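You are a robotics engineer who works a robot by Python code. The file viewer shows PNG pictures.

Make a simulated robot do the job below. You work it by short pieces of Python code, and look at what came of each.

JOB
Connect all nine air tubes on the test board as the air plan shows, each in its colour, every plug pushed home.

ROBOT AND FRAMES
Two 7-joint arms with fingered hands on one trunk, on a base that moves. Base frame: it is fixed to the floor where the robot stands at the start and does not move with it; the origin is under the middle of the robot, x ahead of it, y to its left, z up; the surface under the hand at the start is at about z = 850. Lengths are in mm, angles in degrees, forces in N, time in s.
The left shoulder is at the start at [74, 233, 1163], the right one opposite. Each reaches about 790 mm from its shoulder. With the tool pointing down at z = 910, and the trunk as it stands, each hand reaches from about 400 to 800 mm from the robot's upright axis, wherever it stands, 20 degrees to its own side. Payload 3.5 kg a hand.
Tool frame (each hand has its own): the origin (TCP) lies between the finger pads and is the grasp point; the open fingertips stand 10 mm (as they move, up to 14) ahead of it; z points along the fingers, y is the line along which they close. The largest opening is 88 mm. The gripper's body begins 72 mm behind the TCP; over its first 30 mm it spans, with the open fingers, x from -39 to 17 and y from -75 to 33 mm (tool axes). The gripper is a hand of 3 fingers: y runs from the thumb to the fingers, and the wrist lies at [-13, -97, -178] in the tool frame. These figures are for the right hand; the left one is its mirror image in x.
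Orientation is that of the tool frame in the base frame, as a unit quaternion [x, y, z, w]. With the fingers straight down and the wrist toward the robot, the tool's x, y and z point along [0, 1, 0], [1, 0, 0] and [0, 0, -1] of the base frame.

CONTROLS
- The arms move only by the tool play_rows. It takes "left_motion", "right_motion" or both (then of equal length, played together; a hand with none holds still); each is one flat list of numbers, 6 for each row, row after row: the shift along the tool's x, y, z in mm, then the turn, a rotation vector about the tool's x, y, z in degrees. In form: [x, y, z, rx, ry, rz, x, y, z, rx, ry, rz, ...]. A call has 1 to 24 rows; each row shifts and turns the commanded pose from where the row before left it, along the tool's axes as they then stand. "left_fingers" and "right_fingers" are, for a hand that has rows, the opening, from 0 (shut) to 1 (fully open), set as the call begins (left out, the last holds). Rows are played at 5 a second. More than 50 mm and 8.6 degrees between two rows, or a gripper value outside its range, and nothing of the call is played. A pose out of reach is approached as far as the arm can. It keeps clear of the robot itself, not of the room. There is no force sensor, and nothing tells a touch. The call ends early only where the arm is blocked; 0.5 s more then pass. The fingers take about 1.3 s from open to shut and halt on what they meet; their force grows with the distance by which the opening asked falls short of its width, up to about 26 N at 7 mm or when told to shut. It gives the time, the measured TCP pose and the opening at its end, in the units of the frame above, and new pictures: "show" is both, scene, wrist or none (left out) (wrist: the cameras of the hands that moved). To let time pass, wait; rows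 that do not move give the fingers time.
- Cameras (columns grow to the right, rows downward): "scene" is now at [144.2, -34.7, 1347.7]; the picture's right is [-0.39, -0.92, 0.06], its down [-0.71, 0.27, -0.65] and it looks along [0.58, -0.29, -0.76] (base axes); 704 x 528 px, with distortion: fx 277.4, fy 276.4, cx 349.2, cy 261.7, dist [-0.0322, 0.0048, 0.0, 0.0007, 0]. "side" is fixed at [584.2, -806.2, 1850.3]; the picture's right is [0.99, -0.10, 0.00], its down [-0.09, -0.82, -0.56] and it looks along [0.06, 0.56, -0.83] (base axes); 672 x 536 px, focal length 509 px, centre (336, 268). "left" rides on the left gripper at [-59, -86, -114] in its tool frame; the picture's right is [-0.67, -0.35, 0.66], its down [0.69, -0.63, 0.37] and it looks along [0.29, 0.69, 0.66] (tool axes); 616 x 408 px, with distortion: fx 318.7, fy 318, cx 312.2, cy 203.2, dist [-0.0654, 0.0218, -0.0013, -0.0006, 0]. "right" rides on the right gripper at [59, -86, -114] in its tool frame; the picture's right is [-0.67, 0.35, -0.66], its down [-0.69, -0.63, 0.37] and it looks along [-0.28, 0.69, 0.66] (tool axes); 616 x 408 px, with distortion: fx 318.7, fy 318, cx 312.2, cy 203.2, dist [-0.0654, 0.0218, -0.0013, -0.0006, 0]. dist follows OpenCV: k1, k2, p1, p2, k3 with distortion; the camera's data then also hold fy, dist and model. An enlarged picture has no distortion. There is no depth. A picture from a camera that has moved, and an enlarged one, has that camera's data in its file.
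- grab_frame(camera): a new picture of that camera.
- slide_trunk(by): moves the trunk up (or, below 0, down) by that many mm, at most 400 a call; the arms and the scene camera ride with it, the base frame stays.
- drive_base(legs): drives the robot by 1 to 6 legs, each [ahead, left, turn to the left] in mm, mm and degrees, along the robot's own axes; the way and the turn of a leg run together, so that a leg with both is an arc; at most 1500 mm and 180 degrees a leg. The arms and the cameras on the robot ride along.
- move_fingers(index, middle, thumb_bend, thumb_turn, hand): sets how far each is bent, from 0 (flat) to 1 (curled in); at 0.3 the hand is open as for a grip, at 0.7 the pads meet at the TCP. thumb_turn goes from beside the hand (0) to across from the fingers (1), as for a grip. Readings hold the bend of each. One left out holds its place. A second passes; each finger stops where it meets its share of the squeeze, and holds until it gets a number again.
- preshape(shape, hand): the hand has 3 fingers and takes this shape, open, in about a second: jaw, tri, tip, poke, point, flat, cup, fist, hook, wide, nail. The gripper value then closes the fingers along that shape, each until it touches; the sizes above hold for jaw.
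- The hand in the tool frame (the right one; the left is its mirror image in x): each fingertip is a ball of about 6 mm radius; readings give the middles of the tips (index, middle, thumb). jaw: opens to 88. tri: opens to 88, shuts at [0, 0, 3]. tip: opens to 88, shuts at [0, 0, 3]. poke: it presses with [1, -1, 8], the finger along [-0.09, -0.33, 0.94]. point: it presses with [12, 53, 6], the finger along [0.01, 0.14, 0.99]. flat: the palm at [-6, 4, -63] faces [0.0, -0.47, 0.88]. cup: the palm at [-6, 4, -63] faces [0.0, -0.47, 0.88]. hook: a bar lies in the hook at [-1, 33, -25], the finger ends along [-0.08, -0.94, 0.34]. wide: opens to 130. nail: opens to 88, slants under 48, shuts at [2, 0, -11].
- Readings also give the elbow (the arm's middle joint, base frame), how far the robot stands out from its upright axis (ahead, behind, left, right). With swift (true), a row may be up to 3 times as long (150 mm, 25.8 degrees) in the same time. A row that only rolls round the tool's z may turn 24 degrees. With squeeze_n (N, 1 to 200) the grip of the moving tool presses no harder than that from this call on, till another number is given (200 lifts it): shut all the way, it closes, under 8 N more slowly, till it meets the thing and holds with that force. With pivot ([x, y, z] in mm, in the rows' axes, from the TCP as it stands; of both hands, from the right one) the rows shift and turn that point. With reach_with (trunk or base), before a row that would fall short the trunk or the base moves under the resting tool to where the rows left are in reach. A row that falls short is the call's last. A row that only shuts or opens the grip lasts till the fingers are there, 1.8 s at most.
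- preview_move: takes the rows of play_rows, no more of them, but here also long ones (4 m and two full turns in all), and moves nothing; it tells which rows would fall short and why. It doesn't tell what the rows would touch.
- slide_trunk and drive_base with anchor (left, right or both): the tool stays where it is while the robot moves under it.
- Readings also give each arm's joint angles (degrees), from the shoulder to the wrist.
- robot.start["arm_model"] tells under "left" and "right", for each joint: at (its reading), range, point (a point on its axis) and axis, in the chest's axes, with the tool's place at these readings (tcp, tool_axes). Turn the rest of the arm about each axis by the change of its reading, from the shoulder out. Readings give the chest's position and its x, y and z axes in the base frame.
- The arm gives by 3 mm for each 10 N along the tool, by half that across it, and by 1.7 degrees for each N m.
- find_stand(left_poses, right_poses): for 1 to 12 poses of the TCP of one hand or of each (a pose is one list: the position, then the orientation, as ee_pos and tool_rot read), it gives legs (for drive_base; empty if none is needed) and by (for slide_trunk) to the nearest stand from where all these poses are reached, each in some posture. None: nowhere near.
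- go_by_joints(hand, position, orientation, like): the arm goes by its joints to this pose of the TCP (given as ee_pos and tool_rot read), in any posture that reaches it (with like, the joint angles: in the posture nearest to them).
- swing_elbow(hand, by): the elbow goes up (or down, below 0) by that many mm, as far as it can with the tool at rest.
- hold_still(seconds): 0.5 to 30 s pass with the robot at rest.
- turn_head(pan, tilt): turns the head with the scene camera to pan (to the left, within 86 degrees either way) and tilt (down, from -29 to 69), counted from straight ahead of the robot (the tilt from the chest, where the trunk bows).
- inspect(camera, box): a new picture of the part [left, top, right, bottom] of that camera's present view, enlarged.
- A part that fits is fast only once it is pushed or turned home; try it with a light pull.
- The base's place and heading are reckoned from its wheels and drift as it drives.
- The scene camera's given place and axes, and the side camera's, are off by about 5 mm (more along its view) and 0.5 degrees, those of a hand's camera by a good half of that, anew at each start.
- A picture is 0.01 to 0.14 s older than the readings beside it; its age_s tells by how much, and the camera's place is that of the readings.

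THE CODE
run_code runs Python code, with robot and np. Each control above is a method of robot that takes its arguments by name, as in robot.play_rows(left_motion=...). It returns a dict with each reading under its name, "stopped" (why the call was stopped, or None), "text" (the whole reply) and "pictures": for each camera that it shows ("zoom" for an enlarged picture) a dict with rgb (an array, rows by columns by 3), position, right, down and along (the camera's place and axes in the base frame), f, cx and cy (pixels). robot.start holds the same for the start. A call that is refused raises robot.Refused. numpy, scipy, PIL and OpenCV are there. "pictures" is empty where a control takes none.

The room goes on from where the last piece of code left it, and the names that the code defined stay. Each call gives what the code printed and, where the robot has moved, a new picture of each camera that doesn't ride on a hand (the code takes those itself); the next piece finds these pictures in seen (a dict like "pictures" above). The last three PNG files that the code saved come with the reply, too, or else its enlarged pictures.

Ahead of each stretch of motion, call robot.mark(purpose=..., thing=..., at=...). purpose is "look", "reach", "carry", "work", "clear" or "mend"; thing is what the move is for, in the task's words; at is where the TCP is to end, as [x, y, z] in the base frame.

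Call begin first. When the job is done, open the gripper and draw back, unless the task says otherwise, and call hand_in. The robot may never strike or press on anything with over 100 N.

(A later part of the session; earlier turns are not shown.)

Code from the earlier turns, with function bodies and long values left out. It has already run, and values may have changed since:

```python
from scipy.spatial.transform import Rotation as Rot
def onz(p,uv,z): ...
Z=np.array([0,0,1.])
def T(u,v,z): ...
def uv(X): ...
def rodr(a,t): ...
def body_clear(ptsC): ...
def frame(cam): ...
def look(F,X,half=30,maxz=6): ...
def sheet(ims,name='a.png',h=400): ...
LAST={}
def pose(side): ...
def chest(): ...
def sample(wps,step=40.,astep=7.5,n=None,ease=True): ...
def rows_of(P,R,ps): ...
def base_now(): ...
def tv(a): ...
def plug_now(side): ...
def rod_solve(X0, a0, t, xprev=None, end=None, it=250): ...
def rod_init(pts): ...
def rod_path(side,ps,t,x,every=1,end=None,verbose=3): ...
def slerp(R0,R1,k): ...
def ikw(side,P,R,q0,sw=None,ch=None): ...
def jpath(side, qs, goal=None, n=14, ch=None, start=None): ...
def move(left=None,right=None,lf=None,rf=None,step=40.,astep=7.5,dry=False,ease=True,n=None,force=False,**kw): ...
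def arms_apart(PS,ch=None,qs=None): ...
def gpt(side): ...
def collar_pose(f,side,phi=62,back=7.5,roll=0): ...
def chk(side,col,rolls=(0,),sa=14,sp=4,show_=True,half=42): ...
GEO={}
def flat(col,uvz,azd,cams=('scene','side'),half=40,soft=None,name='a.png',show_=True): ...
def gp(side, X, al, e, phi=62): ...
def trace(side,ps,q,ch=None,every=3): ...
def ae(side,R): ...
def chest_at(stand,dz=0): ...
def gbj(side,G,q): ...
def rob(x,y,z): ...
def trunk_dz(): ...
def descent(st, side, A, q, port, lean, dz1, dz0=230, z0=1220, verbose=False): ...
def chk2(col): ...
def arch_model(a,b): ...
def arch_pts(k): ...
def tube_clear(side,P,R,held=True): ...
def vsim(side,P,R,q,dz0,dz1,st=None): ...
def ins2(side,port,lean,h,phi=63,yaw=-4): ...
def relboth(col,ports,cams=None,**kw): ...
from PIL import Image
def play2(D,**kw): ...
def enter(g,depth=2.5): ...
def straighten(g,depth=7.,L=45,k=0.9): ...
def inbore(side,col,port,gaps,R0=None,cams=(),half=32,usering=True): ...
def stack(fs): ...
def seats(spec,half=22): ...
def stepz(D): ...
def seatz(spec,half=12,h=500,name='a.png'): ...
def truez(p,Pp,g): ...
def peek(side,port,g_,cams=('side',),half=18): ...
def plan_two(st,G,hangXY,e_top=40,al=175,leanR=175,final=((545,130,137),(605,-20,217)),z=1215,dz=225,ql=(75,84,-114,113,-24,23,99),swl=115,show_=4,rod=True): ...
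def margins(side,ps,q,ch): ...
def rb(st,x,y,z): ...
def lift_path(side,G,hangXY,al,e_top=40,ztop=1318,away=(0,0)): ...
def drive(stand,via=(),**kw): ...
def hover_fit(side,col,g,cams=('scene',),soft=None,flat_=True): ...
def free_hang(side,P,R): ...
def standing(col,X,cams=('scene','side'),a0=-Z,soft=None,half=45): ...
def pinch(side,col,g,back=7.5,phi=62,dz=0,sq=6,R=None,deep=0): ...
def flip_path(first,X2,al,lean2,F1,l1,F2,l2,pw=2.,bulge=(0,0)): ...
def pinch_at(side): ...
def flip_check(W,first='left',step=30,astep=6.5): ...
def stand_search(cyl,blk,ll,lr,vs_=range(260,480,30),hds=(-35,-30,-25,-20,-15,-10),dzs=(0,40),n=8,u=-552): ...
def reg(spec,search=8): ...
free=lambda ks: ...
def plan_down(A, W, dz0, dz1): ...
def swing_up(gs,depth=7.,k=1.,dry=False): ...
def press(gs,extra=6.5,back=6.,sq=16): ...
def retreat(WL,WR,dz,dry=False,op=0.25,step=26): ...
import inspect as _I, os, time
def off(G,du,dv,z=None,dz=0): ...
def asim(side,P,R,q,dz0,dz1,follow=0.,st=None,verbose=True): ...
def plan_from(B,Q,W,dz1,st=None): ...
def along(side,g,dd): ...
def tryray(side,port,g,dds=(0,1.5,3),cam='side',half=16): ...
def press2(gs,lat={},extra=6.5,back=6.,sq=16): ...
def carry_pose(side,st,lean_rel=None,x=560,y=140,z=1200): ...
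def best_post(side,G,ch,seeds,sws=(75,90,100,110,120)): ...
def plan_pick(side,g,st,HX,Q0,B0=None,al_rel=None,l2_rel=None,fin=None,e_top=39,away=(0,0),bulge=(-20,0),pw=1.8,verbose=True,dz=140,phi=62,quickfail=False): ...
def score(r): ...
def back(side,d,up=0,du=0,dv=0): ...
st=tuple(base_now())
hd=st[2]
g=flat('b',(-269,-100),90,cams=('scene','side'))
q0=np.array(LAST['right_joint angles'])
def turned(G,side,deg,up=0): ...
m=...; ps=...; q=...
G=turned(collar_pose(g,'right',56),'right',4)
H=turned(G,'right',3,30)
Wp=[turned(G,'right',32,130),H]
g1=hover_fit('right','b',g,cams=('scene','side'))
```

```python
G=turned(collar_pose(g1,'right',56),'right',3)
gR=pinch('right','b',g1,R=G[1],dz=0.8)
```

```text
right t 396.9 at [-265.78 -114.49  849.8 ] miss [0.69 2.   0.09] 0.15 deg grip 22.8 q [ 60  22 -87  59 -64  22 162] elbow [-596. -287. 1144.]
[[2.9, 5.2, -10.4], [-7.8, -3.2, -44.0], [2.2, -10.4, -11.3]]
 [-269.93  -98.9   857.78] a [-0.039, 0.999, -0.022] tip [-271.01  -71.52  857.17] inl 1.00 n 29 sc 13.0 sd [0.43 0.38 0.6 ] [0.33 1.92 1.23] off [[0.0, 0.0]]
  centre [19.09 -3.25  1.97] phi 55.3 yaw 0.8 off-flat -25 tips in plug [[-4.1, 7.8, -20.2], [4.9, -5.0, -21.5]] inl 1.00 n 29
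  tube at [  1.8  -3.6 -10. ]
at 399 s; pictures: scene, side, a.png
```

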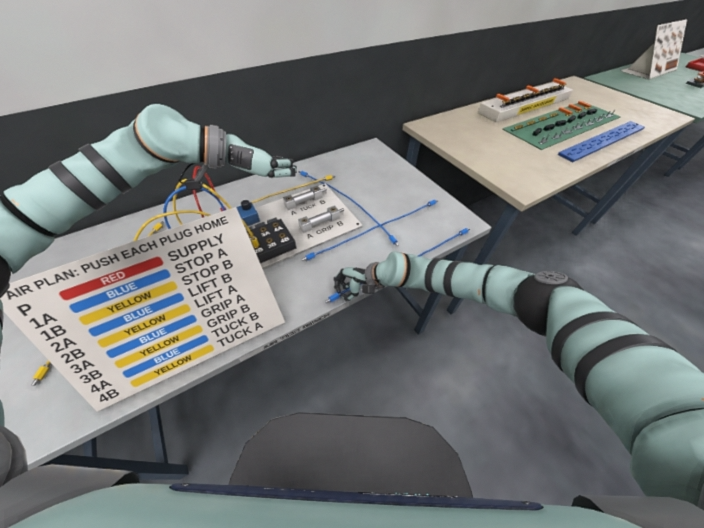

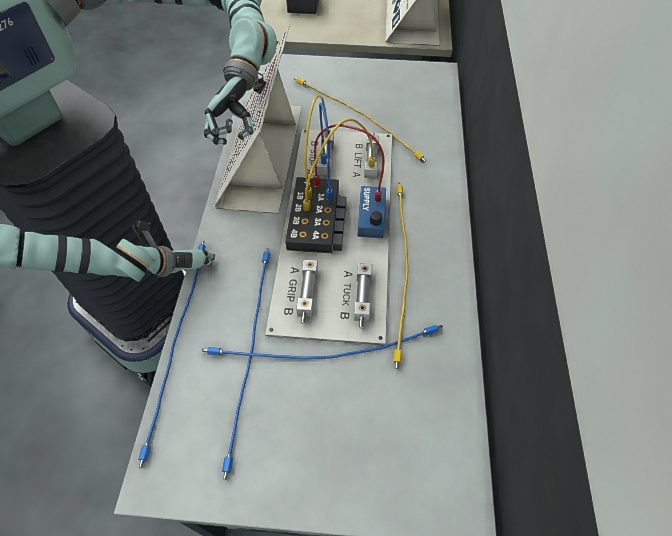

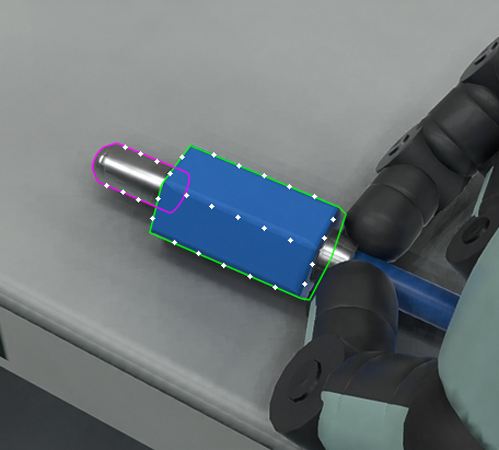

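```python
al=145+hd;L2=150+hd;HX=(-250,-232)
LP=lift_path('right',pose('right'),HX,al,39,1312,(6,0))
G2=gp('left',np.r_[HX,896.],L2,-90,58);WT=(G2[0]-G2[1][:,2]*75+Z*3,G2[1]);print(uv(WT[0]))
P,R=pose('left');Wl=[(T(-215,-95,1130),slerp(R,WT[1],.5))]
PS=move(right=LP[:4],left=Wl,dry=True,step=32);print(margins('right',PS['right']+sample([LP[3],LP[4]],20),LAST['right_joint angles'],chest()))
X,Rp=plug_now('right');t=rod_init([X,T(-268,-300,853),T(-267,-574,857)]);t,x=rod_solve(X,Rp[:,2],t,None,it=400)
out=rod_path('right',PS['right'],t,x,every=1,verbose=3)
```

```text
[-277.65 -184.46  935.67]
sim left rows 13 stand 43 table 268 board 243 lim 38 body 262 err 0.2 dq 2 (part 0) q [ 55.  61. -55. 106. -77.  34.  63.] sw 82
sim right rows 13 stand 149 table 15 board 140 lim 0 body 200 err 0.3 dq 10 (part 9) q [ 85.  35. -76.  51. -44.  86. 141.] sw 94
arms apart 51
({'lim': 0, 'q6': 13, 'q6max': 97, 'stand': 149, 'body': 200, 'err': 0, 'elb': 44}, array([ 92.81,  36.06, -74.83,  44.27, -43.35,  96.85, 143.83]))
0 [-269. -100.  872.] free [-252. -575.  856.] az -88 tilt 3 top 874 hand 10 torque phi 10 all 10
3 [-266. -111.  967.] free [-253. -563.  856.] az -88 tilt 3 top 967 hand 11 torque phi 16 all 16
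6 [-266. -129. 1061.] free [-253. -534.  856.] az -91 tilt 3 top 1061 hand 12 torque phi 18 all 18
9 [-267. -147. 1154.] free [-252. -491.  857.] az -92 tilt -9 top 1154 hand 12 torque phi 20 all 20
12 [-271. -162. 1230.] free [-249. -440.  864.] az -92 tilt -27 top 1230 hand 12 torque phi 21 all 21
at 399 s; pictures: none, as the robot has not moved
```

```python
def lift_path(side,G,hangXY,al,e_top=40,ztop=1318,away=(0,0),phi0=62,ks=(0,.15,.5)):
    X=uv(G[0]+G[1]@gpt(side));a0=al+(ae(side,G[1])[0]-al+180)%360-180;top=np.r_[np.array(hangXY)+42*np.array([np.cos(np.radians(al)),np.sin(np.radians(al))]),ztop];aw=np.array(away,float)
    mix=lambda k,zz,w:(*(X[:2]*(1-k)+top[:2]*k+aw*w),zz);A=lambda k:a0+(al-a0)*k
    return [gp(side,mix(0.02,885,.2),A(ks[0]),1,phi0),gp(side,mix(.15,960,.8),A(ks[1]),10,phi0),gp(side,mix(.45,1080,1),A(ks[2]),26,(phi0+62)/2),gp(side,mix(.8,1220,.4),al,e_top-4),gp(side,top,al,e_top)]
LP=lift_path('right',pose('right'),HX,al,39,1312,(6,0),56,(.2,.7,1.))
for Wl in (None,[(T(-170,-50,1170),slerp(R,WT[1],.4))]):
    PS=move(right=LP[:4],left=Wl,dry=True,step=32);print(arms_apart(PS))
print(margins('right',PS['right']+sample([LP[3],LP[4]],20),LAST['right_joint angles'],chest()))
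X,Rp=plug_now('right');t=rod_init([X,T(-268,-300,853),T(-267,-574,857)]);t,x=rod_solve(X,Rp[:,2],t,None,it=400)
out=rod_path('right',PS['right']+sample([LP[3],LP[4]],20),t,x,every=1,verbose=3)
```

```text
sim right rows 13 stand 148 table 15 board 140 lim 14 body 191 err 0.2 dq 10 (part 9) q [ 83.  35. -70.  51. -50.  87. 143.] sw 89
87.27846427469774
sim left rows 13 stand 50 table 307 board 256 lim 42 body 285 err 0.0 dq 1 (part 0) q [ 53.  67. -46. 102. -67.  46.  49.] sw 81
sim right rows 13 stand 148 table 15 board 140 lim 14 body 191 err 0.2 dq 10 (part 9) q [ 83.  35. -70.  51. -50.  87. 143.] sw 89
arms apart 96
96.31332476302845
({'lim': 14, 'q6': 27, 'q6max': 98, 'stand': 148, 'body': 191, 'err': 0, 'elb': 44}, array([ 90.97,  35.46, -69.38,  44.23, -48.77,  97.64, 145.5 ]))
0 [-270. -100.  873.] free [-252. -575.  856.] az -88 tilt 3 top 874 hand 10 torque phi 8 all 8
3 [-269. -112.  968.] free [-253. -561.  856.] az -89 tilt 3 top 968 hand 11 torque phi 14 all 15
6 [-269. -130. 1062.] free [-253. -530.  856.] az -93 tilt 3 top 1062 hand 12 torque phi 17 all 18
9 [-269. -148. 1154.] free [-251. -489.  857.] az -93 tilt -8 top 1154 hand 12 torque phi 19 all 19
12 [-271. -162. 1230.] free [-248. -440.  864.] az -92 tilt -27 top 1230 hand 12 torque phi 21 all 21
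15 [-272. -170. 1277.] free [-247. -396.  871.] az -91 tilt -44 top 1277 hand 12 torque phi 22 all 22
18 [-272. -178. 1323.] free [-245. -311.  879.] az -90 tilt -72 top 1323 hand 12 torque phi 23 all 23
at 399 s; pictures: none, as the robot has not moved
```

```python
robot.mark(purpose='carry',thing='blue tube for 2A to LIFT B',at=[float(x) for x in LP[4][0]])
move(right=LP[:4],step=32,squeeze_n=12)
gR=chk('right','b',rolls=(0,20,40))
```

```text
right t 402.3 at [-262.49 -171.43 1215.5 ] miss [ 1.17 -1.08  1.37] 0.51 deg grip 0.0 q [ 84  35 -72  52 -48  87 143] elbow [-579. -327. 1295.]
 [-287.54 -154.01 1241.71] a [0.507, 0.233, 0.83] tip [-273.65 -147.64 1264.45] inl 0.00 n 72 sc 0.0 sd None None off [[0.0, 0.0]]
  centre [ 34.99 -16.43  11.12] phi 115.3 yaw 34.0 off-flat -24 tips in plug [[39.8, -9.2, -5.5], [37.7, -13.9, -10.6]] inl 0.00 n 72
at 403 s; pictures: scene, side, a.png
```

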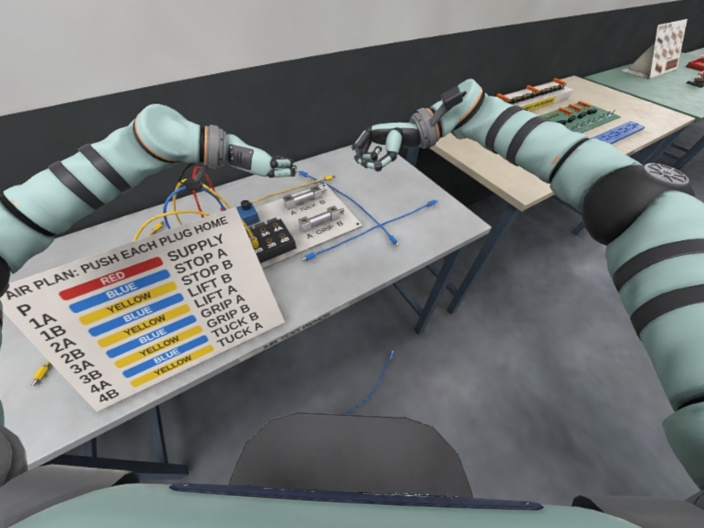

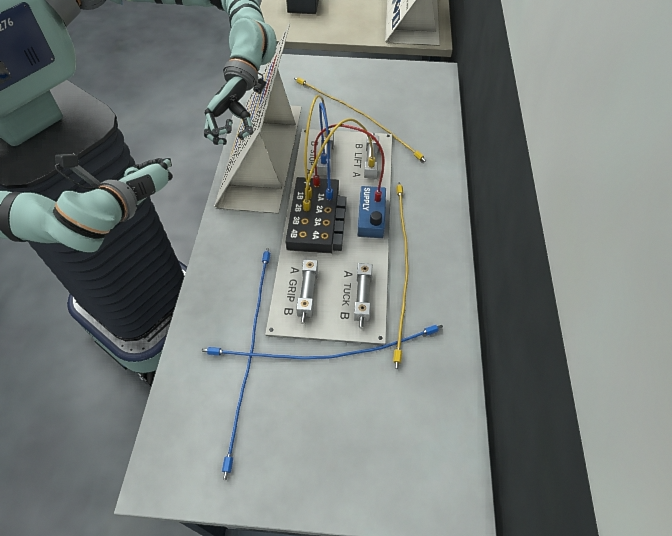

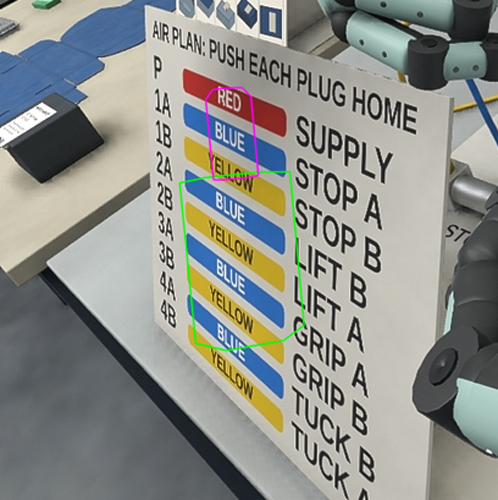

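```python
print(LAST['right_fingertips'],LAST['right_grip_width'])
Fs=frame('scene')
r=robot.inspect(camera='scene',box=[290,320,450,440]);Image.fromarray(np.asarray(r['pictures']['zoom']['rgb'])).save('a.png')
for px in ((391,353),(380,380),(360,405),(345,413)): print(px,uv(onz(Fs,px,6)))
print(base_now());print({k:v for k,v in LAST.items() if k not in ('pictures','text')})
ims=[np.asarray(robot.grab_frame(camera=c)['pictures'][c]['rgb']) for c in ('left','right')];sheet(ims,'b.png',450)
Xf=onz(Fs,(391,353),8)
for z in (8,40,80,120,160,200,260,320):
    R_=np.array([[0,1,0],[1,0,0],[0,0,-1.]]).T
    R_=rodr(Z,np.radians(LAST['robot x, y, heading'][2]))@R_
    ps=[float(x) for x in np.r_[Xf[:2],z,Rot.from_matrix(R_).as_quat()]]
    try: r=robot.find_stand(right_poses=[ps]);print(z,r['text'][:200])
    except Exception as e: print(z,e)
```

```text
[[4.5, 0.8, -10.6], [-7.2, -2.0, -49.4], [2.1, -5.9, -12.0]] 0.0
(391, 353) [-271.56 -414.84    6.  ]
(380, 380) [-357.34 -283.16    6.  ]
(360, 405) [-404.43 -132.68    6.  ]
(345, 413) [-397.6   -52.18    6.  ]
[-690.25  107.2   -32.94]
{'stopped': None, 'time_s': 402.3, 'left_ee_pos': [490.1, -57.1, 1186.7], 'left_tool_rot': [0.688, -0.51, 0.415, 0.307], 'left_grip_width': 22.2, 'left_shape': 'nail', 'left_bend': [0.71, 0.93, 0.5, 1.0], 'left_fingertips': [[-1.3, 17.6, -9.8], [7.5, -3.8, -40.1], [-2.1, -17.8, -11.1]], 'left_joint angles': [57.8, 62.4, -46.2, 93.2, -67.1, 49.6, 45.5], 'left_elbow': [470.1, 399.8, 1246.9], 'right_ee_pos': [352.3, -125.0, 1215.5], 'right_tool_rot': [0.535, 0.662, 0.33, -0.408], 'right_grip_width': 0.0, 'right_shape': 'nail', 'right_bend': [0.77, 1.0, 0.53, 1.0], 'right_fingertips': [[4.5, 0.8, -10.6], [-7.2, -2.0, -49.4], [2.1, -5.9, -12.0]], 'right_joint angles': [83.9, 35.1, -71.7, 51.7, -48.1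, 87.0, 142.6], 'right_elbow': [13.1, -221.4, 1294.8], 'trunk travel left (down, up)': [-361.0, 94.0], 'robot x, y, heading': [-18.4, 226.0, -43.3], 'stands out': [643.0, 255.0, 532.0, 368.0], 'chest position': [-30.3, 241.0, 1286.4], 'chest axes': [[0.7245, -0.6887, -0.028], [0.6889, 0.7248, -0.0007], [0.0208, -0.0188, 0.9996]], 'head pan, tilt': [3.1, 50.0], 'arm_model': {'left': {'at': [100.33, 72.96, -55.63, 119.05, 117.91, -112.4, 105.62], 'range': [[-66.0, 170.0], [-23.0, 147.0], [-147.0, 147.0], [2.0, 144.0], [-164.0, 164.0], [-164.0, 164.0], [-172.0, 172.0]], 'point': [[36.7, 173.5, 0.8], [56.3, 233.9, 23.3], [106.2, 302.6, 54.2], [239.1, 444.2, 141.0], [281.9, 369.2, 182.6], [326.4, 188.0, 237.4], [365.5, 188.0, 198.7]], 'axis': [[0.0008, -0.9555, -0.2952], [-0.182, -0.2904, 0.9395], [-0.5524, -0.7602, -0.3419], [0.6094, -0.0885, -0.7879], [-0.2289, 0.9318, -0.2817], [-0.9424, 0.2325, -0.2406], [-0.7104, 0.0001, 0.7038]], 'slides': [False, False, False, False, False, False, False], 'tcp': [447.9, 175.3, 75.3], 'tool_axes': [[-0.0005, 1.0, -0.0006], [0.9896, 0.0006, 0.1438], [0.1438, -0.0005, -0.9896]]}, 'right': {'at': [61.46, 90.63, -19.82, 136.14, 118.41, -108.58, 97.81], 'range': [[-66.0, 170.0], [-23.0, 147.0], [-147.0, 147.0], [2.0, 144.0], [-164.0, 164.0], [-164.0, 164.0], [-172.0, 172.0]], 'point': [[36.7, -172.6, 0.9], [54.2, -236.9, 10.9], [76.8, -323.2, 24.9], [150.6, -516.3, 75.1], [200.9, -447.9, 119.8], [264.6, -274.8, 181.0], [303.7, -274.8, 142.3]], 'axis': [[-0.0009, -0.9552, 0.2959], [-0.4754, -0.2599, -0.8405], [0.2499, -0.9559, 0.1543], [-0.6323, -0.0405, 0.7737], [0.328, 0.8908, 0.3146], [0.9591, 0.1175, 0.2574], [0.7104, -0.0004, -0.7038]], 'slides': [False, False, False, False, False, False, False], 'tcp': [386.1, -262.2, 18.9], 'tool_axes':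 [[0.0002, 1.0, -0.0003], [0.9896, -0.0002, 0.1438], [0.1438, -0.0003, -0.9896]]}}, "right joints allow a turn about the tool's z of": [30.0, -30.0], 'right hand out of reach, approached as far as the arm can': 'row 4 (row 4: joint 4 at its end (1 is at the shoulder); short by 9.0 mm and 0.0 degrees)', "left joints allow a turn about the tool's z of": [190.0, -50.0], 'stopped in leg 3': "the robot was blocked (the scanner: something stands in the base's way); the commanded pose is now the measured one"}
8 legs: None
by: None
40 legs: None
by: None
80 legs: None
by: None
120 legs: None
by: None
160 legs: None
by: None
200 legs: None
by: None
260 legs: [[300.0, -75.0, 0.0], [0.0, 0.0, 30.0]]
by: -300.0
320 legs: [[150.0, -75.0, 0.0], [0.0, 0.0, 30.0]]
by: -300.0
at 403 s; pictures: scene, side, a.png, b.png
```

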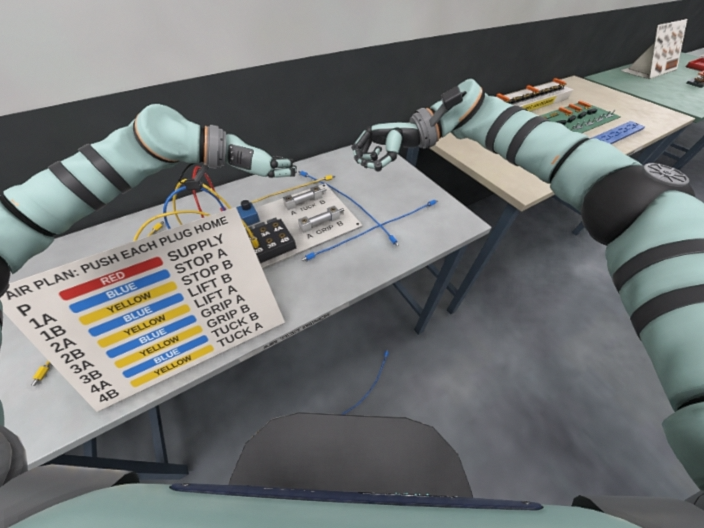

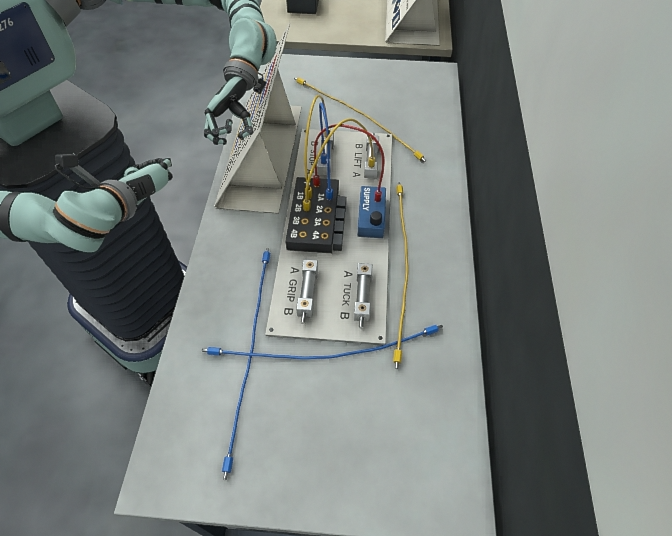

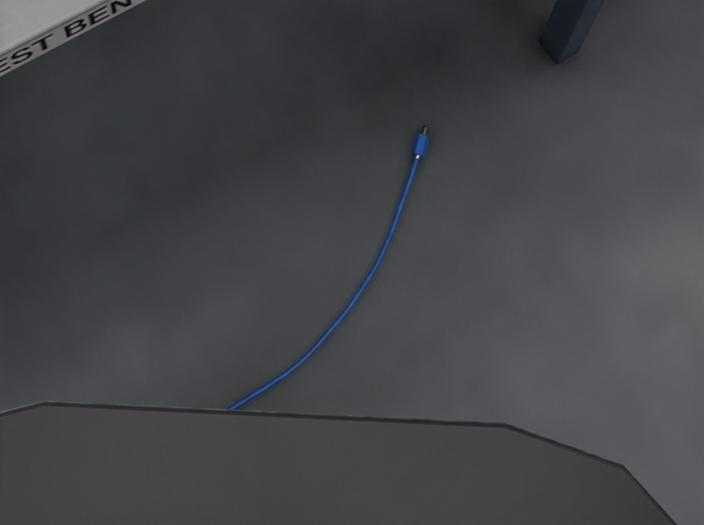

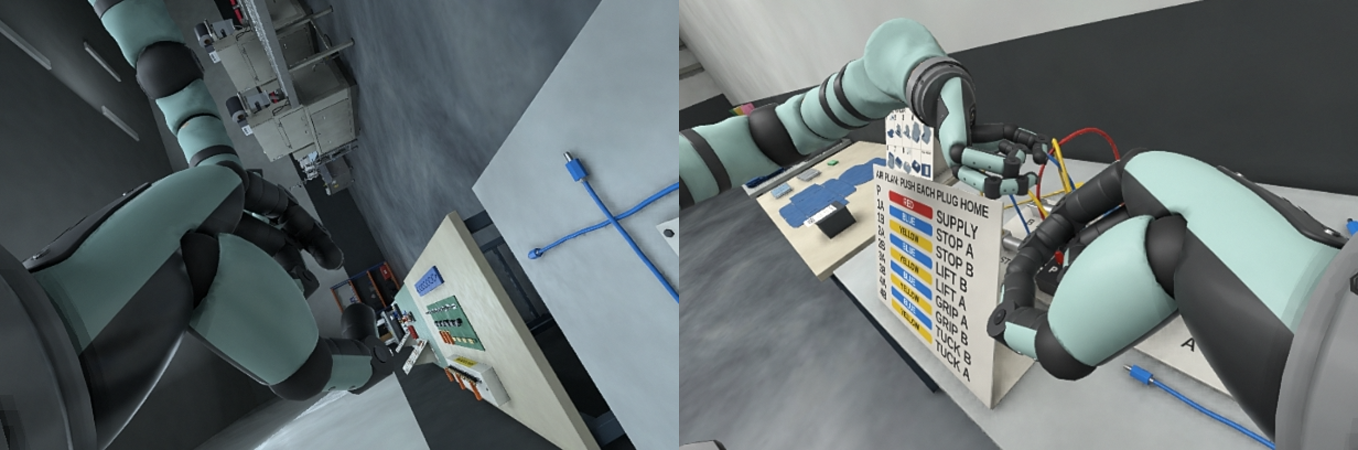

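```python
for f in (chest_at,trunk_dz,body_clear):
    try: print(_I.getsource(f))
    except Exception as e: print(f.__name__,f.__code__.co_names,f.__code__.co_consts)
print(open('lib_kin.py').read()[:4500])
b=base_now();x,y,h=LAST['robot x, y, heading'];Rb=rodr(Z,np.radians(h));o=np.array([x,y,0])
for dz in (140,60,0,-60,-120,-180,-221):
    pc,Rc=chest_at(b,dz);S=pc+Rc@GEO['right']['S'];print(dz,'chest',(Rb.T@(pc-o)).round(),'bow %.1f'%np.degrees(np.arccos(Rc[2,2])),'shoulder',(Rb.T@(S-o)).round())
print(GEO['right'])
print({k:v for k,v in robot.start.items() if k not in ('pictures','text','arm_model')})
```

```text
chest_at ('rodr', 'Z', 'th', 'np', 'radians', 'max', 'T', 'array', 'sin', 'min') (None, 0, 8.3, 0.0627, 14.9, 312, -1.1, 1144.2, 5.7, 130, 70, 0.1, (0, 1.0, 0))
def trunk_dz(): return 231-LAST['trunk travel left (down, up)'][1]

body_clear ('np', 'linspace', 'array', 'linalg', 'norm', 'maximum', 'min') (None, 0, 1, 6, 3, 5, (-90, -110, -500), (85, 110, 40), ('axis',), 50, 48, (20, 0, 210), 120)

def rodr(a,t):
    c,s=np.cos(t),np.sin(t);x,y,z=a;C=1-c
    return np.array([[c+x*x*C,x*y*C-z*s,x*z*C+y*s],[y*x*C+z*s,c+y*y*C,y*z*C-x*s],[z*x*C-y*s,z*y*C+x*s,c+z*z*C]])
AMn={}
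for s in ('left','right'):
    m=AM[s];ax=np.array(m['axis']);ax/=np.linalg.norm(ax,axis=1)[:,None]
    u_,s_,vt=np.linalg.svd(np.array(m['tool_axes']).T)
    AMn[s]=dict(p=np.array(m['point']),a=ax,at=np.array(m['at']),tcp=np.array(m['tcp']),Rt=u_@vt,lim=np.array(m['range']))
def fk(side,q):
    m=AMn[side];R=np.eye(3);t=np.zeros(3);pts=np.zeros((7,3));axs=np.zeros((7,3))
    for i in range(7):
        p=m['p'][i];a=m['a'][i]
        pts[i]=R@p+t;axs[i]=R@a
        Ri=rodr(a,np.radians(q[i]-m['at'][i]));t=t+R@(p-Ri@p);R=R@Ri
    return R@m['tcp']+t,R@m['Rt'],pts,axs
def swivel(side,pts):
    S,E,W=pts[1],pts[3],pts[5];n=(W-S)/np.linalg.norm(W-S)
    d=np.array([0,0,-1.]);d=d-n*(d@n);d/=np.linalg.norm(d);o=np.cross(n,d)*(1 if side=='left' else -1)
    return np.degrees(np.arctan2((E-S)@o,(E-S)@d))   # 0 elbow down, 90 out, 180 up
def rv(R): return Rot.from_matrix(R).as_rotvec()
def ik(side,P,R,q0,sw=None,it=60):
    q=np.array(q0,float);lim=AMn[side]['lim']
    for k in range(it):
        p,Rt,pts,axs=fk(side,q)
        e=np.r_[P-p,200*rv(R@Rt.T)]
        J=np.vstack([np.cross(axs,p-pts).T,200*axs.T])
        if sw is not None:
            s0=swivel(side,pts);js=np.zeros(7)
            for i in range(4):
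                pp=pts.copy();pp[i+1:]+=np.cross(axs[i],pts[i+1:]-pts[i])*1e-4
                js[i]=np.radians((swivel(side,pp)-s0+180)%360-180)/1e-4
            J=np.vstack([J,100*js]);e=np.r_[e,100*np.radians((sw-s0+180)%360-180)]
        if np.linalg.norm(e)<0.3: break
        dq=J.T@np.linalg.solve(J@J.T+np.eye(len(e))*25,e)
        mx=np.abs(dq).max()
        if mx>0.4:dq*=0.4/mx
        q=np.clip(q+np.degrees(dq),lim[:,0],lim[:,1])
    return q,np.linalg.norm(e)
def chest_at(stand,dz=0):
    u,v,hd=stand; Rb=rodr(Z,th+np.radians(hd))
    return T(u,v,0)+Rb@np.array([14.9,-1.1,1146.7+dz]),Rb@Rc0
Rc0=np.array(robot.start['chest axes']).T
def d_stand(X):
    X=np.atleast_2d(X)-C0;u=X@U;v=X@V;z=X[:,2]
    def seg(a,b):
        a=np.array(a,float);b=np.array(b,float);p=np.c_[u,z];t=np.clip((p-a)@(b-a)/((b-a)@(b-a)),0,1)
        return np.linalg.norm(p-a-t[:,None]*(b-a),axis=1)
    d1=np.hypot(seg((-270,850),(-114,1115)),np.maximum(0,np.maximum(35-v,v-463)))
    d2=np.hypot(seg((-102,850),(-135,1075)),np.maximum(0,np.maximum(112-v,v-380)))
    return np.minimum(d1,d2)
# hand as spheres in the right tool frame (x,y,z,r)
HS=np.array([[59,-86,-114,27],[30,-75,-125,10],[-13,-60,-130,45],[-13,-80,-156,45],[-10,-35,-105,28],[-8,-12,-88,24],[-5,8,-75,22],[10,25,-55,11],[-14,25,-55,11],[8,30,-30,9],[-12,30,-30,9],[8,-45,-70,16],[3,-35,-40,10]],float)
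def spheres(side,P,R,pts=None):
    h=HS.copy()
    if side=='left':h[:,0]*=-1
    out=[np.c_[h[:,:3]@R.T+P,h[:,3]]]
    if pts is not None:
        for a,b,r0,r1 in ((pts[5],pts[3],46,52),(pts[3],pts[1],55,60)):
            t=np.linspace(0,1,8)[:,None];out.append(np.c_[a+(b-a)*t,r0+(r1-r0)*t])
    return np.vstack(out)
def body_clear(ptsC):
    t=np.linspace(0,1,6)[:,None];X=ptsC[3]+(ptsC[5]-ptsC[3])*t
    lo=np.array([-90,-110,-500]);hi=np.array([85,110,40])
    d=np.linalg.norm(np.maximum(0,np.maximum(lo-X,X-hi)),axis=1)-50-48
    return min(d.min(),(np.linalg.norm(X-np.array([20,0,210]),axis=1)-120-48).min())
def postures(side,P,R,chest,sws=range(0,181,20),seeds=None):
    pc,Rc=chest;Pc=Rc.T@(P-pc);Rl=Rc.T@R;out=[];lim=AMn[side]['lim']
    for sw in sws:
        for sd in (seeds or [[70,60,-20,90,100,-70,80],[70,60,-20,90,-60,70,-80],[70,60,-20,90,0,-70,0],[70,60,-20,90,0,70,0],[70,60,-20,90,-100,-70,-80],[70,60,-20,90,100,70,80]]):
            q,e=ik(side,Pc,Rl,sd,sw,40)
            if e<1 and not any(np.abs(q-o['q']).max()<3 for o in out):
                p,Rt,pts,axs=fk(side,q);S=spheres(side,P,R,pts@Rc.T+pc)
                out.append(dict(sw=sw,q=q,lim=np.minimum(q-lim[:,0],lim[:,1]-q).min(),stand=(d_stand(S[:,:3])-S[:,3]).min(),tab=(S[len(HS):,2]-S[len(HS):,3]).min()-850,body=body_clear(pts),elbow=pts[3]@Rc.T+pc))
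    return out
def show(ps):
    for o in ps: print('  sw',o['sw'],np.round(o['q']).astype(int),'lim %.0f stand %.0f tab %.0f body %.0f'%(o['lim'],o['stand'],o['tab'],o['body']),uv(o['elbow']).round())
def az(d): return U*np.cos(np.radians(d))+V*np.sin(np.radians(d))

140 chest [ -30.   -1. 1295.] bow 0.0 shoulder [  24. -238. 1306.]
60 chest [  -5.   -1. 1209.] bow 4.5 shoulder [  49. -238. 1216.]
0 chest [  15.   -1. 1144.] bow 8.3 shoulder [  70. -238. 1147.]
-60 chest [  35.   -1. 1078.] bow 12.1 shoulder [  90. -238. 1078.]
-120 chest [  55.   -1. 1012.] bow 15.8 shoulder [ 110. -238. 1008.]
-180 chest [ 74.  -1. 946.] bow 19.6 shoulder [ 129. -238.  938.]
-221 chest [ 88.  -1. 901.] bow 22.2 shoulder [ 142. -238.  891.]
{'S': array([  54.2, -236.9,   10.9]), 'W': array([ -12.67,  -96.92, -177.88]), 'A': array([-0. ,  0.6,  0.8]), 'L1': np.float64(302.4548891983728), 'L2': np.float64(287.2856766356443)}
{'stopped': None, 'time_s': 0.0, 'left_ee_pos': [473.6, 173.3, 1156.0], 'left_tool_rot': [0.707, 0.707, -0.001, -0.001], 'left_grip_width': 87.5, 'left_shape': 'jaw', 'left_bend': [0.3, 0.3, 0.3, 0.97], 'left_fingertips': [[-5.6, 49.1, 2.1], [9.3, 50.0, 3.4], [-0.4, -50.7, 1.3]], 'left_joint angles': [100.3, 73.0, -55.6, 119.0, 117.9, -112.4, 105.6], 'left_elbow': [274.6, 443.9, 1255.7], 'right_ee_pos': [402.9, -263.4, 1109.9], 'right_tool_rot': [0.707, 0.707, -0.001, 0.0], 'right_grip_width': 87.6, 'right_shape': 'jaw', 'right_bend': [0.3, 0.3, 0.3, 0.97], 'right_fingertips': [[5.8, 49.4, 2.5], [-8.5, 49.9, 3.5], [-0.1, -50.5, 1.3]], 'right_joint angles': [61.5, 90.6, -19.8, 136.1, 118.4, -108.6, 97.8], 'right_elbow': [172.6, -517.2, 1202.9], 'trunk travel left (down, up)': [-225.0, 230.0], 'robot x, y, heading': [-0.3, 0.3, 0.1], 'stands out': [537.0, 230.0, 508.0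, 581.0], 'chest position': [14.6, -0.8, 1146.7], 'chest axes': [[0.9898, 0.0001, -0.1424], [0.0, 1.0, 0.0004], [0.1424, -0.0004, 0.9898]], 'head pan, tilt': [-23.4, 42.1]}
at 403 s; pictures: none, as the robot has not moved
```

```python
def downR(side,yaw):
    A=GEO[side]['W']*-1;A=A/np.linalg.norm(A);R0=np.array([[0,1,0],[1,0,0],[0,0,-1.]]).T;a=R0@A;k=np.cross(a,-Z);R1=Rot.from_rotvec(k/np.linalg.norm(k)*np.arccos(-a[2])).as_matrix()@R0
    return rodr(Z,np.radians(h+yaw))@R1
for z in (220,200,180,160,140,120,100,60):
  for yaw in (0,):
    X=o+Rb@np.array([150,-375,z]);ps=[float(x) for x in np.r_[X,Rot.from_matrix(downR('right',yaw)).as_quat()]]
    r=robot.find_stand(right_poses=[ps]);print(z,yaw,r['text'].replace('\n',' | '))
P,R=pose('right')
for z in (160,120,100,80,60,30):
    X=o+Rb@np.array([170,-360,z]);rows=rows_of(P,R,[(o+Rb@np.array([330,-400,900]),downR('right',0)),(X,downR('right',0))])
    r=robot.preview_move(right_motion=rows);print(z,r['text'][:700])
```

```text
220 0 legs: [[0.0, -75.0, 0.0]] | by: -300.0
200 0 legs: [[0.0, -75.0, 0.0]] | by: -300.0
180 0 legs: None | by: None
160 0 legs: None | by: None
140 0 legs: None | by: None
120 0 legs: None | by: None
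100 0 legs: None | by: None
60 0 legs: None | by: None
160 right hand would fall short: row 2 (row 2: joint 5, 7 at its end (1 is at the shoulder); short by 651.0 mm and 1.0 degrees; the last pose is in reach with the trunk moved by -350.0 mm; with reach_with the robot looks for a place from which the rows are in reach)
right fingertips at the last pose, as now bent (base frame): [[-134.0, -152.0, 167.0], [-128.0, -169.0, 203.0], [-139.0, -150.0, 172.0]]
120 right hand would fall short: row 2 (row 2: joint 5, 7 at its end (1 is at the shoulder); short by 685.0 mm and 1.0 degrees; the last pose is in reach with the trunk moved by -350.0 mm; with reach_with the robot looks for a place from which the rows are in reach)
right fingertips at the last pose, as now bent (base frame): [[-134.0, -152.0, 127.0], [-128.0, -169.0, 163.0], [-139.0, -150.0, 132.0]]
100 right hand would fall short: row 2 (row 2: joint 5, 7 at its end (1 is at the shoulder); short by 697.0 mm and 1.0 degrees; the last pose is in reach with the trunk moved by -350.0 mm; with reach_with the robot looks for a place from which the rows are in reach)
right fingertips at the last pose, as now bent (base frame): [[-134.0, -152.0, 107.0], [-128.0, -169.0, 143.0], [-139.0, -150.0, 112.0]]
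80 right hand would fall short: row 2 (row 2: joint 5, 7 at its end (1 is at the shoulder); short by 713.0 mm and 1.0 degrees; no clear posture reaches the last pose from here; with reach_with the robot looks for a place from which the rows are in reach)
right fingertips at the last pose, as now bent (base frame): [[-133.0, -152.0, 87.0], [-128.0, -169.0, 123.0], [-139.0, -150.0, 92.0]]
60 right hand would fall short: row 2 (row 2: joint 5, 7 at its end (1 is at the shoulder); short by 737.0 mm and 1.0 degrees; no clear posture reaches the last pose from here; with reach_with the robot looks for a place from which the rows are in reach)
right fingertips at the last pose, as now bent (base frame): [[-133.0, -152.0, 67.0], [-128.0, -169.0, 103.0], [-139.0, -150.0, 72.0]]
30 right hand would fall short: row 2 (row 2: joint 5, 7 at its end (1 is at the shoulder); short by 762.0 mm and 1.0 degrees; no clear posture reaches the last pose from here; with reach_with the robot looks for a place from which the rows are in reach)
right fingertips at the last pose, as now bent (base frame): [[-133.0, -152.0, 37.0], [-128.0, -169.0, 73.0], [-139.0, -150.0, 42.0]]
at 403 s; pictures: scene, side
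```

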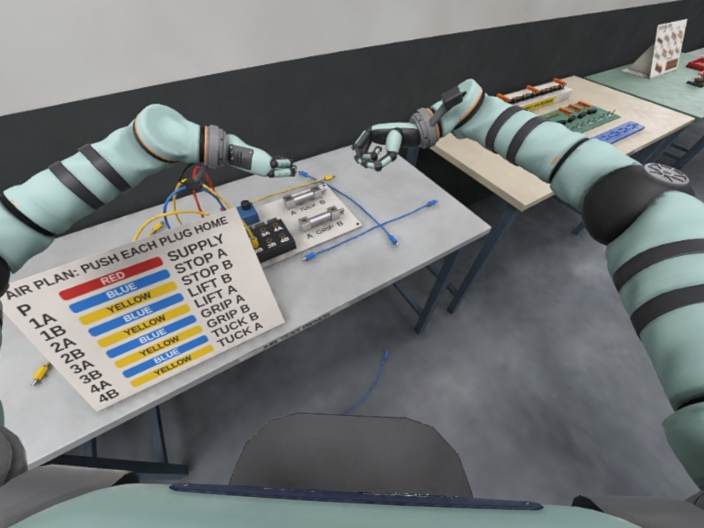

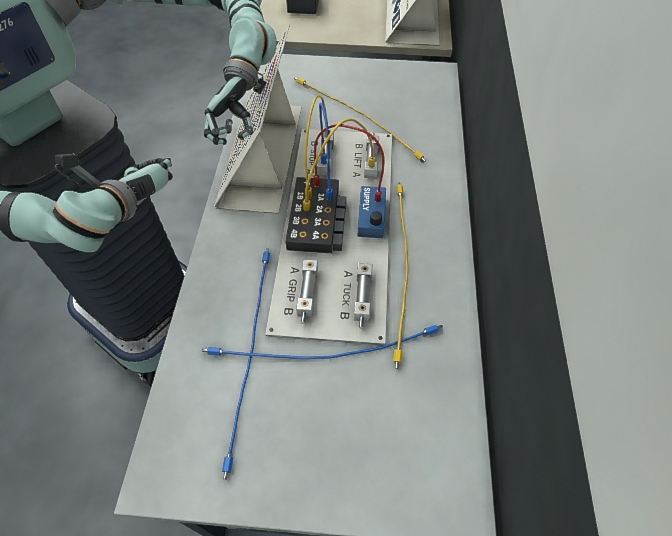

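```python
def reach_ok(x,y,z,yaw=0,side='right',S=(170,-238,880)):
    P,R=pose(side);X=o+Rb@np.array([x,y,z]);d=Rb@(np.array([x,y,z])-S);d/=np.linalg.norm(d);k=np.cross(-Z,d);Rr=downR(side,yaw)
    if np.linalg.norm(k)>1e-6: Rr=Rot.from_rotvec(k/np.linalg.norm(k)*np.arccos(-d[2])).as_matrix()@Rr
    t=robot.preview_move(**{side+'_motion':rows_of(P,R,[(o+Rb@np.array([330,-400,900]),Rr),(X,Rr)])})['text']
    return 'no clear posture' not in t and 'trunk moved' in t,t
for x,y in ((100,-340),(170,-340),(250,-340),(330,-340),(170,-300),(250,-300),(330,-240),(400,-240),(400,-100),(350,0)):
    lo,hi=0,260
    for it in range(6):
        m=(lo+hi)/2;ok,t=reach_ok(x,y,m)
        if ok: hi=m
        else: lo=m
    print(x,y,round(hi))
```

```text
100 -340 93
170 -340 89
250 -340 98
330 -340 110
170 -300 114
250 -300 114
330 -240 102
400 -240 118
400 -100 130
350 0 142
at 403 s; pictures: scene, side
```

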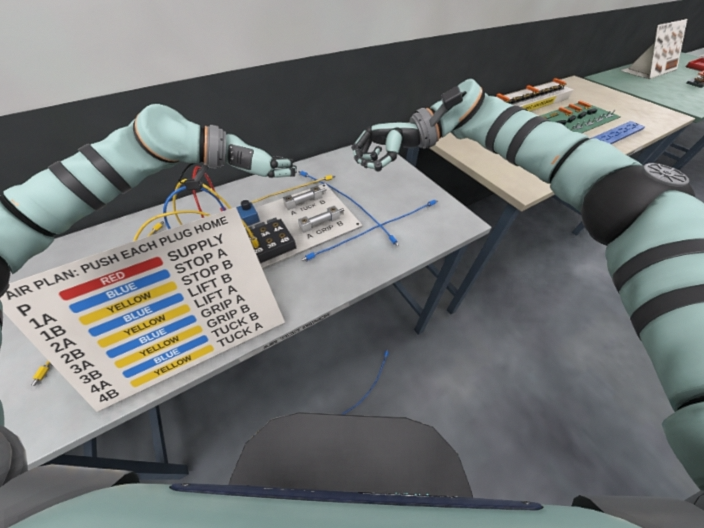

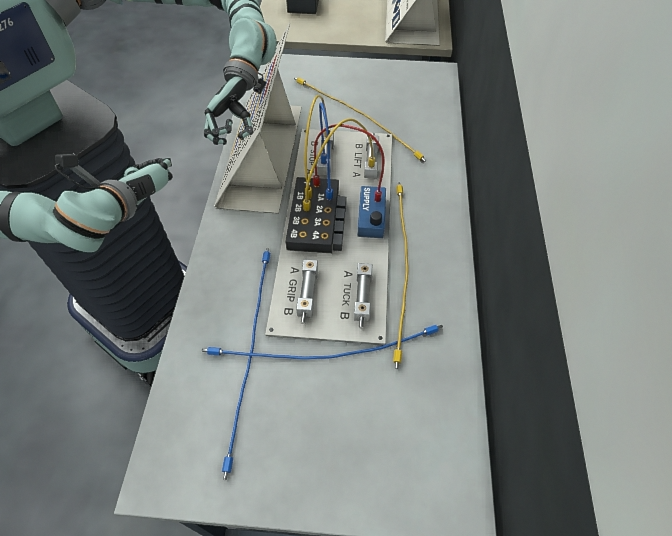

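```python
Fs=frame('scene');p=look(Fs,T(-350,-200,0),260);im=np.asarray(p['rgb']).astype(float)
m=(im[...,2]-im[...,0]>35);ys,xs=np.nonzero(m);print(len(xs))
def zray(p,x,y,z):
    d=p['along']+p['right']*(x-p['cx'])/p['f']+p['down']*(y-p['cy'])/p['f'];return p['position']+d*(z-p['position'][2])/d[2]
pts=[]
for y0 in range(ys.min(),ys.max(),20):
    k=(ys>=y0)&(ys<y0+3)
    if k.any(): pts.append(uv(zray(p,xs[k].mean(),ys[k].mean(),3)))
pts.append(uv(zray(p,xs.min(),ys[xs.argmin()],3)));pts=np.array(pts);print(pts[:,:2].round().tolist(),np.linalg.norm(np.diff(pts,axis=0),axis=1).sum())
Image.fromarray((255*(im/255)**0.6).astype(np.uint8)).save('a.png')
print('legs',uv(onz(Fs,(418,333),0)),uv(onz(Fs,(452,308),0)),uv(onz(Fs,(186,474),0)))
P,R=pose('right');cam=P+R@np.array([59,-86,-114.]);fw=R@np.array([-0.28,0.69,0.66]);d=T(-390,0,0)-cam;print(uv(cam),np.degrees(np.arccos(fw@d/np.linalg.norm(d))))
```

```text
2815
[[-250.0, -400.0], [-266.0, -385.0], [-281.0, -367.0], [-294.0, -348.0], [-308.0, -329.0], [-321.0, -311.0], [-333.0, -292.0], [-346.0, -273.0], [-356.0, -252.0], [-365.0, -230.0], [-374.0, -208.0], [-381.0, -183.0], [-388.0, -159.0], [-393.0, -132.0], [-396.0, -102.0], [-395.0, -67.0], [-392.0, -34.0]] 407.36118563900675
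legs [-254.9  -618.04    0.  ] [-235.1  -900.25    0.  ] [-257.27  662.16    0.  ]
[-313.22 -273.93 1319.39] 49.57775993698569
at 403 s; pictures: a.png
```

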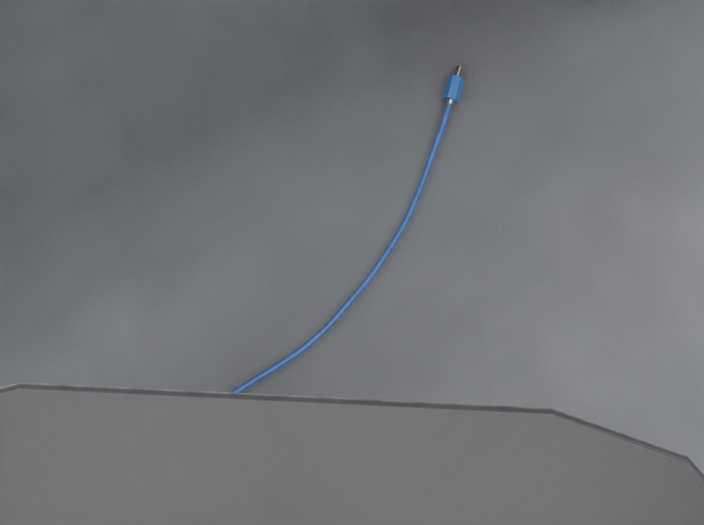

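```python
P,R=pose('right');cr=np.array([[-0.67,0.35,-0.66],[-0.69,-0.63,0.37],[-0.28,0.69,0.66]])
for e in (35,20,5,-10):
  for a_ in (112,125):
    G=gp('right',(-285,-175,1190),a_,e);cam=G[0]+G[1]@np.array([59,-86,-114.]);d=cr@G[1].T@(T(-385,40,0)-cam);print(e,a_,(d[:2]/d[2]*318+[312,203]).round(),margins('right',sample([(P,R),G],30,7),LAST['right_joint angles'],chest())[0])
```

```text
35 112 [360. 547.] {'lim': 28, 'q6': 81, 'q6max': 84, 'stand': 251, 'body': 236, 'err': 0, 'elb': 55}
35 125 [366. 522.] {'lim': 35, 'q6': 93, 'q6max': 108, 'stand': 246, 'body': 216, 'err': 0, 'elb': 38}
20 112 [259. 493.] {'lim': 24, 'q6': 72, 'q6max': 86, 'stand': 251, 'body': 233, 'err': 0, 'elb': 53}
20 125 [268. 473.] {'lim': 33, 'q6': 90, 'q6max': 93, 'stand': 246, 'body': 227, 'err': 0, 'elb': 49}
5 112 [170. 444.] {'lim': 18, 'q6': 63, 'q6max': 86, 'stand': 251, 'body': 232, 'err': 0, 'elb': 52}
5 125 [181. 426.] {'lim': 32, 'q6': 80, 'q6max': 88, 'stand': 246, 'body': 230, 'err': 0, 'elb': 50}
-10 112 [ 80. 393.] {'lim': 9, 'q6': 55, 'q6max': 86, 'stand': 250, 'body': 232, 'err': 0, 'elb': 52}
-10 125 [ 96. 375.] {'lim': 31, 'q6': 67, 'q6max': 88, 'stand': 245, 'body': 230, 'err': 0, 'elb': 51}
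at 403 s; pictures: none, as the robot has not moved
```

```python
Xt=T(-385,40,0);cam=P+R@np.array([59,-86,-114.]);best=[]
for px in ((120,330),(200,330),(260,350),(120,250)):
    dv=R@cr.T@np.array([(px[0]-312)/318,(px[1]-203)/318,1]);dv/=np.linalg.norm(dv);d=Xt-cam;d/=np.linalg.norm(d);k=np.cross(dv,d);w=k/np.linalg.norm(k)*np.arccos(dv@d);Q=Rot.from_rotvec(w).as_matrix()
    Wr=P+R@GEO['right']['W'];G=(Wr+Q@(P-Wr),Q@R);m,q=margins('right',sample([(P,R),G],30,7),LAST['right_joint angles'],chest());print(px,np.degrees(np.linalg.norm(w)).round(),uv(G[0]).round(),m,q.round(),uv(G[0]+G[1]@np.array([59,-86,-114.])).round());best.append(G)
```

```text
(120, 330) 43.0 [-249. -266. 1109.] {'lim': 32, 'q6': 75, 'q6max': 89, 'stand': 256, 'body': 227, 'err': 0, 'elb': 46} [ 90.  35. -87.  50. -70.  75. 137.] [-314. -274. 1249.]
(200, 330) 35.0 [-272. -244. 1119.] {'lim': 31, 'q6': 84, 'q6max': 90, 'stand': 256, 'body': 227, 'err': 0, 'elb': 48} [ 90.  35. -87.  49. -67.  84. 139.] [-317. -270. 1264.]
(260, 350) 27.0 [-284. -220. 1138.] {'lim': 31, 'q6': 89, 'q6max': 91, 'stand': 256, 'body': 228, 'err': 0, 'elb': 49} [ 89.  35. -86.  50. -63.  90. 140.] [-316. -268. 1281.]
(120, 250) 53.0 [-269. -299. 1092.] {'lim': 32, 'q6': 78, 'q6max': 91, 'stand': 257, 'body': 226, 'err': 0, 'elb': 45} [ 93.  35. -94.  50. -76.  78. 139.] [-318. -281. 1237.]
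at 403 s; pictures: none, as the robot has not moved
```

```python
robot.mark(purpose='look',thing='fallen blue tube on the floor',at=[float(x) for x in best[1][0]])
move(right=[best[1]],step=35,rf=0.25)
Fr=frame('right');p=look(Fr,T(-385,40,20),170);p2=look(Fr,T(-380,-150,0),420)
gam=lambda im,k=0.6:(255*(np.asarray(im)/255.)**k).astype(np.uint8)
sheet([gam(p['rgb']),gam(p2['rgb'])],'a.png',520)
```

```text
right t 404.6 at [-273.2  -244.65 1118.5 ] miss [-0.89 -0.32 -0.14] 0.24 deg grip 22.8 q [ 90  37 -87  52 -67  82 140] elbow [-578. -328. 1319.]
at 405 s; pictures: scene, side, a.png
```

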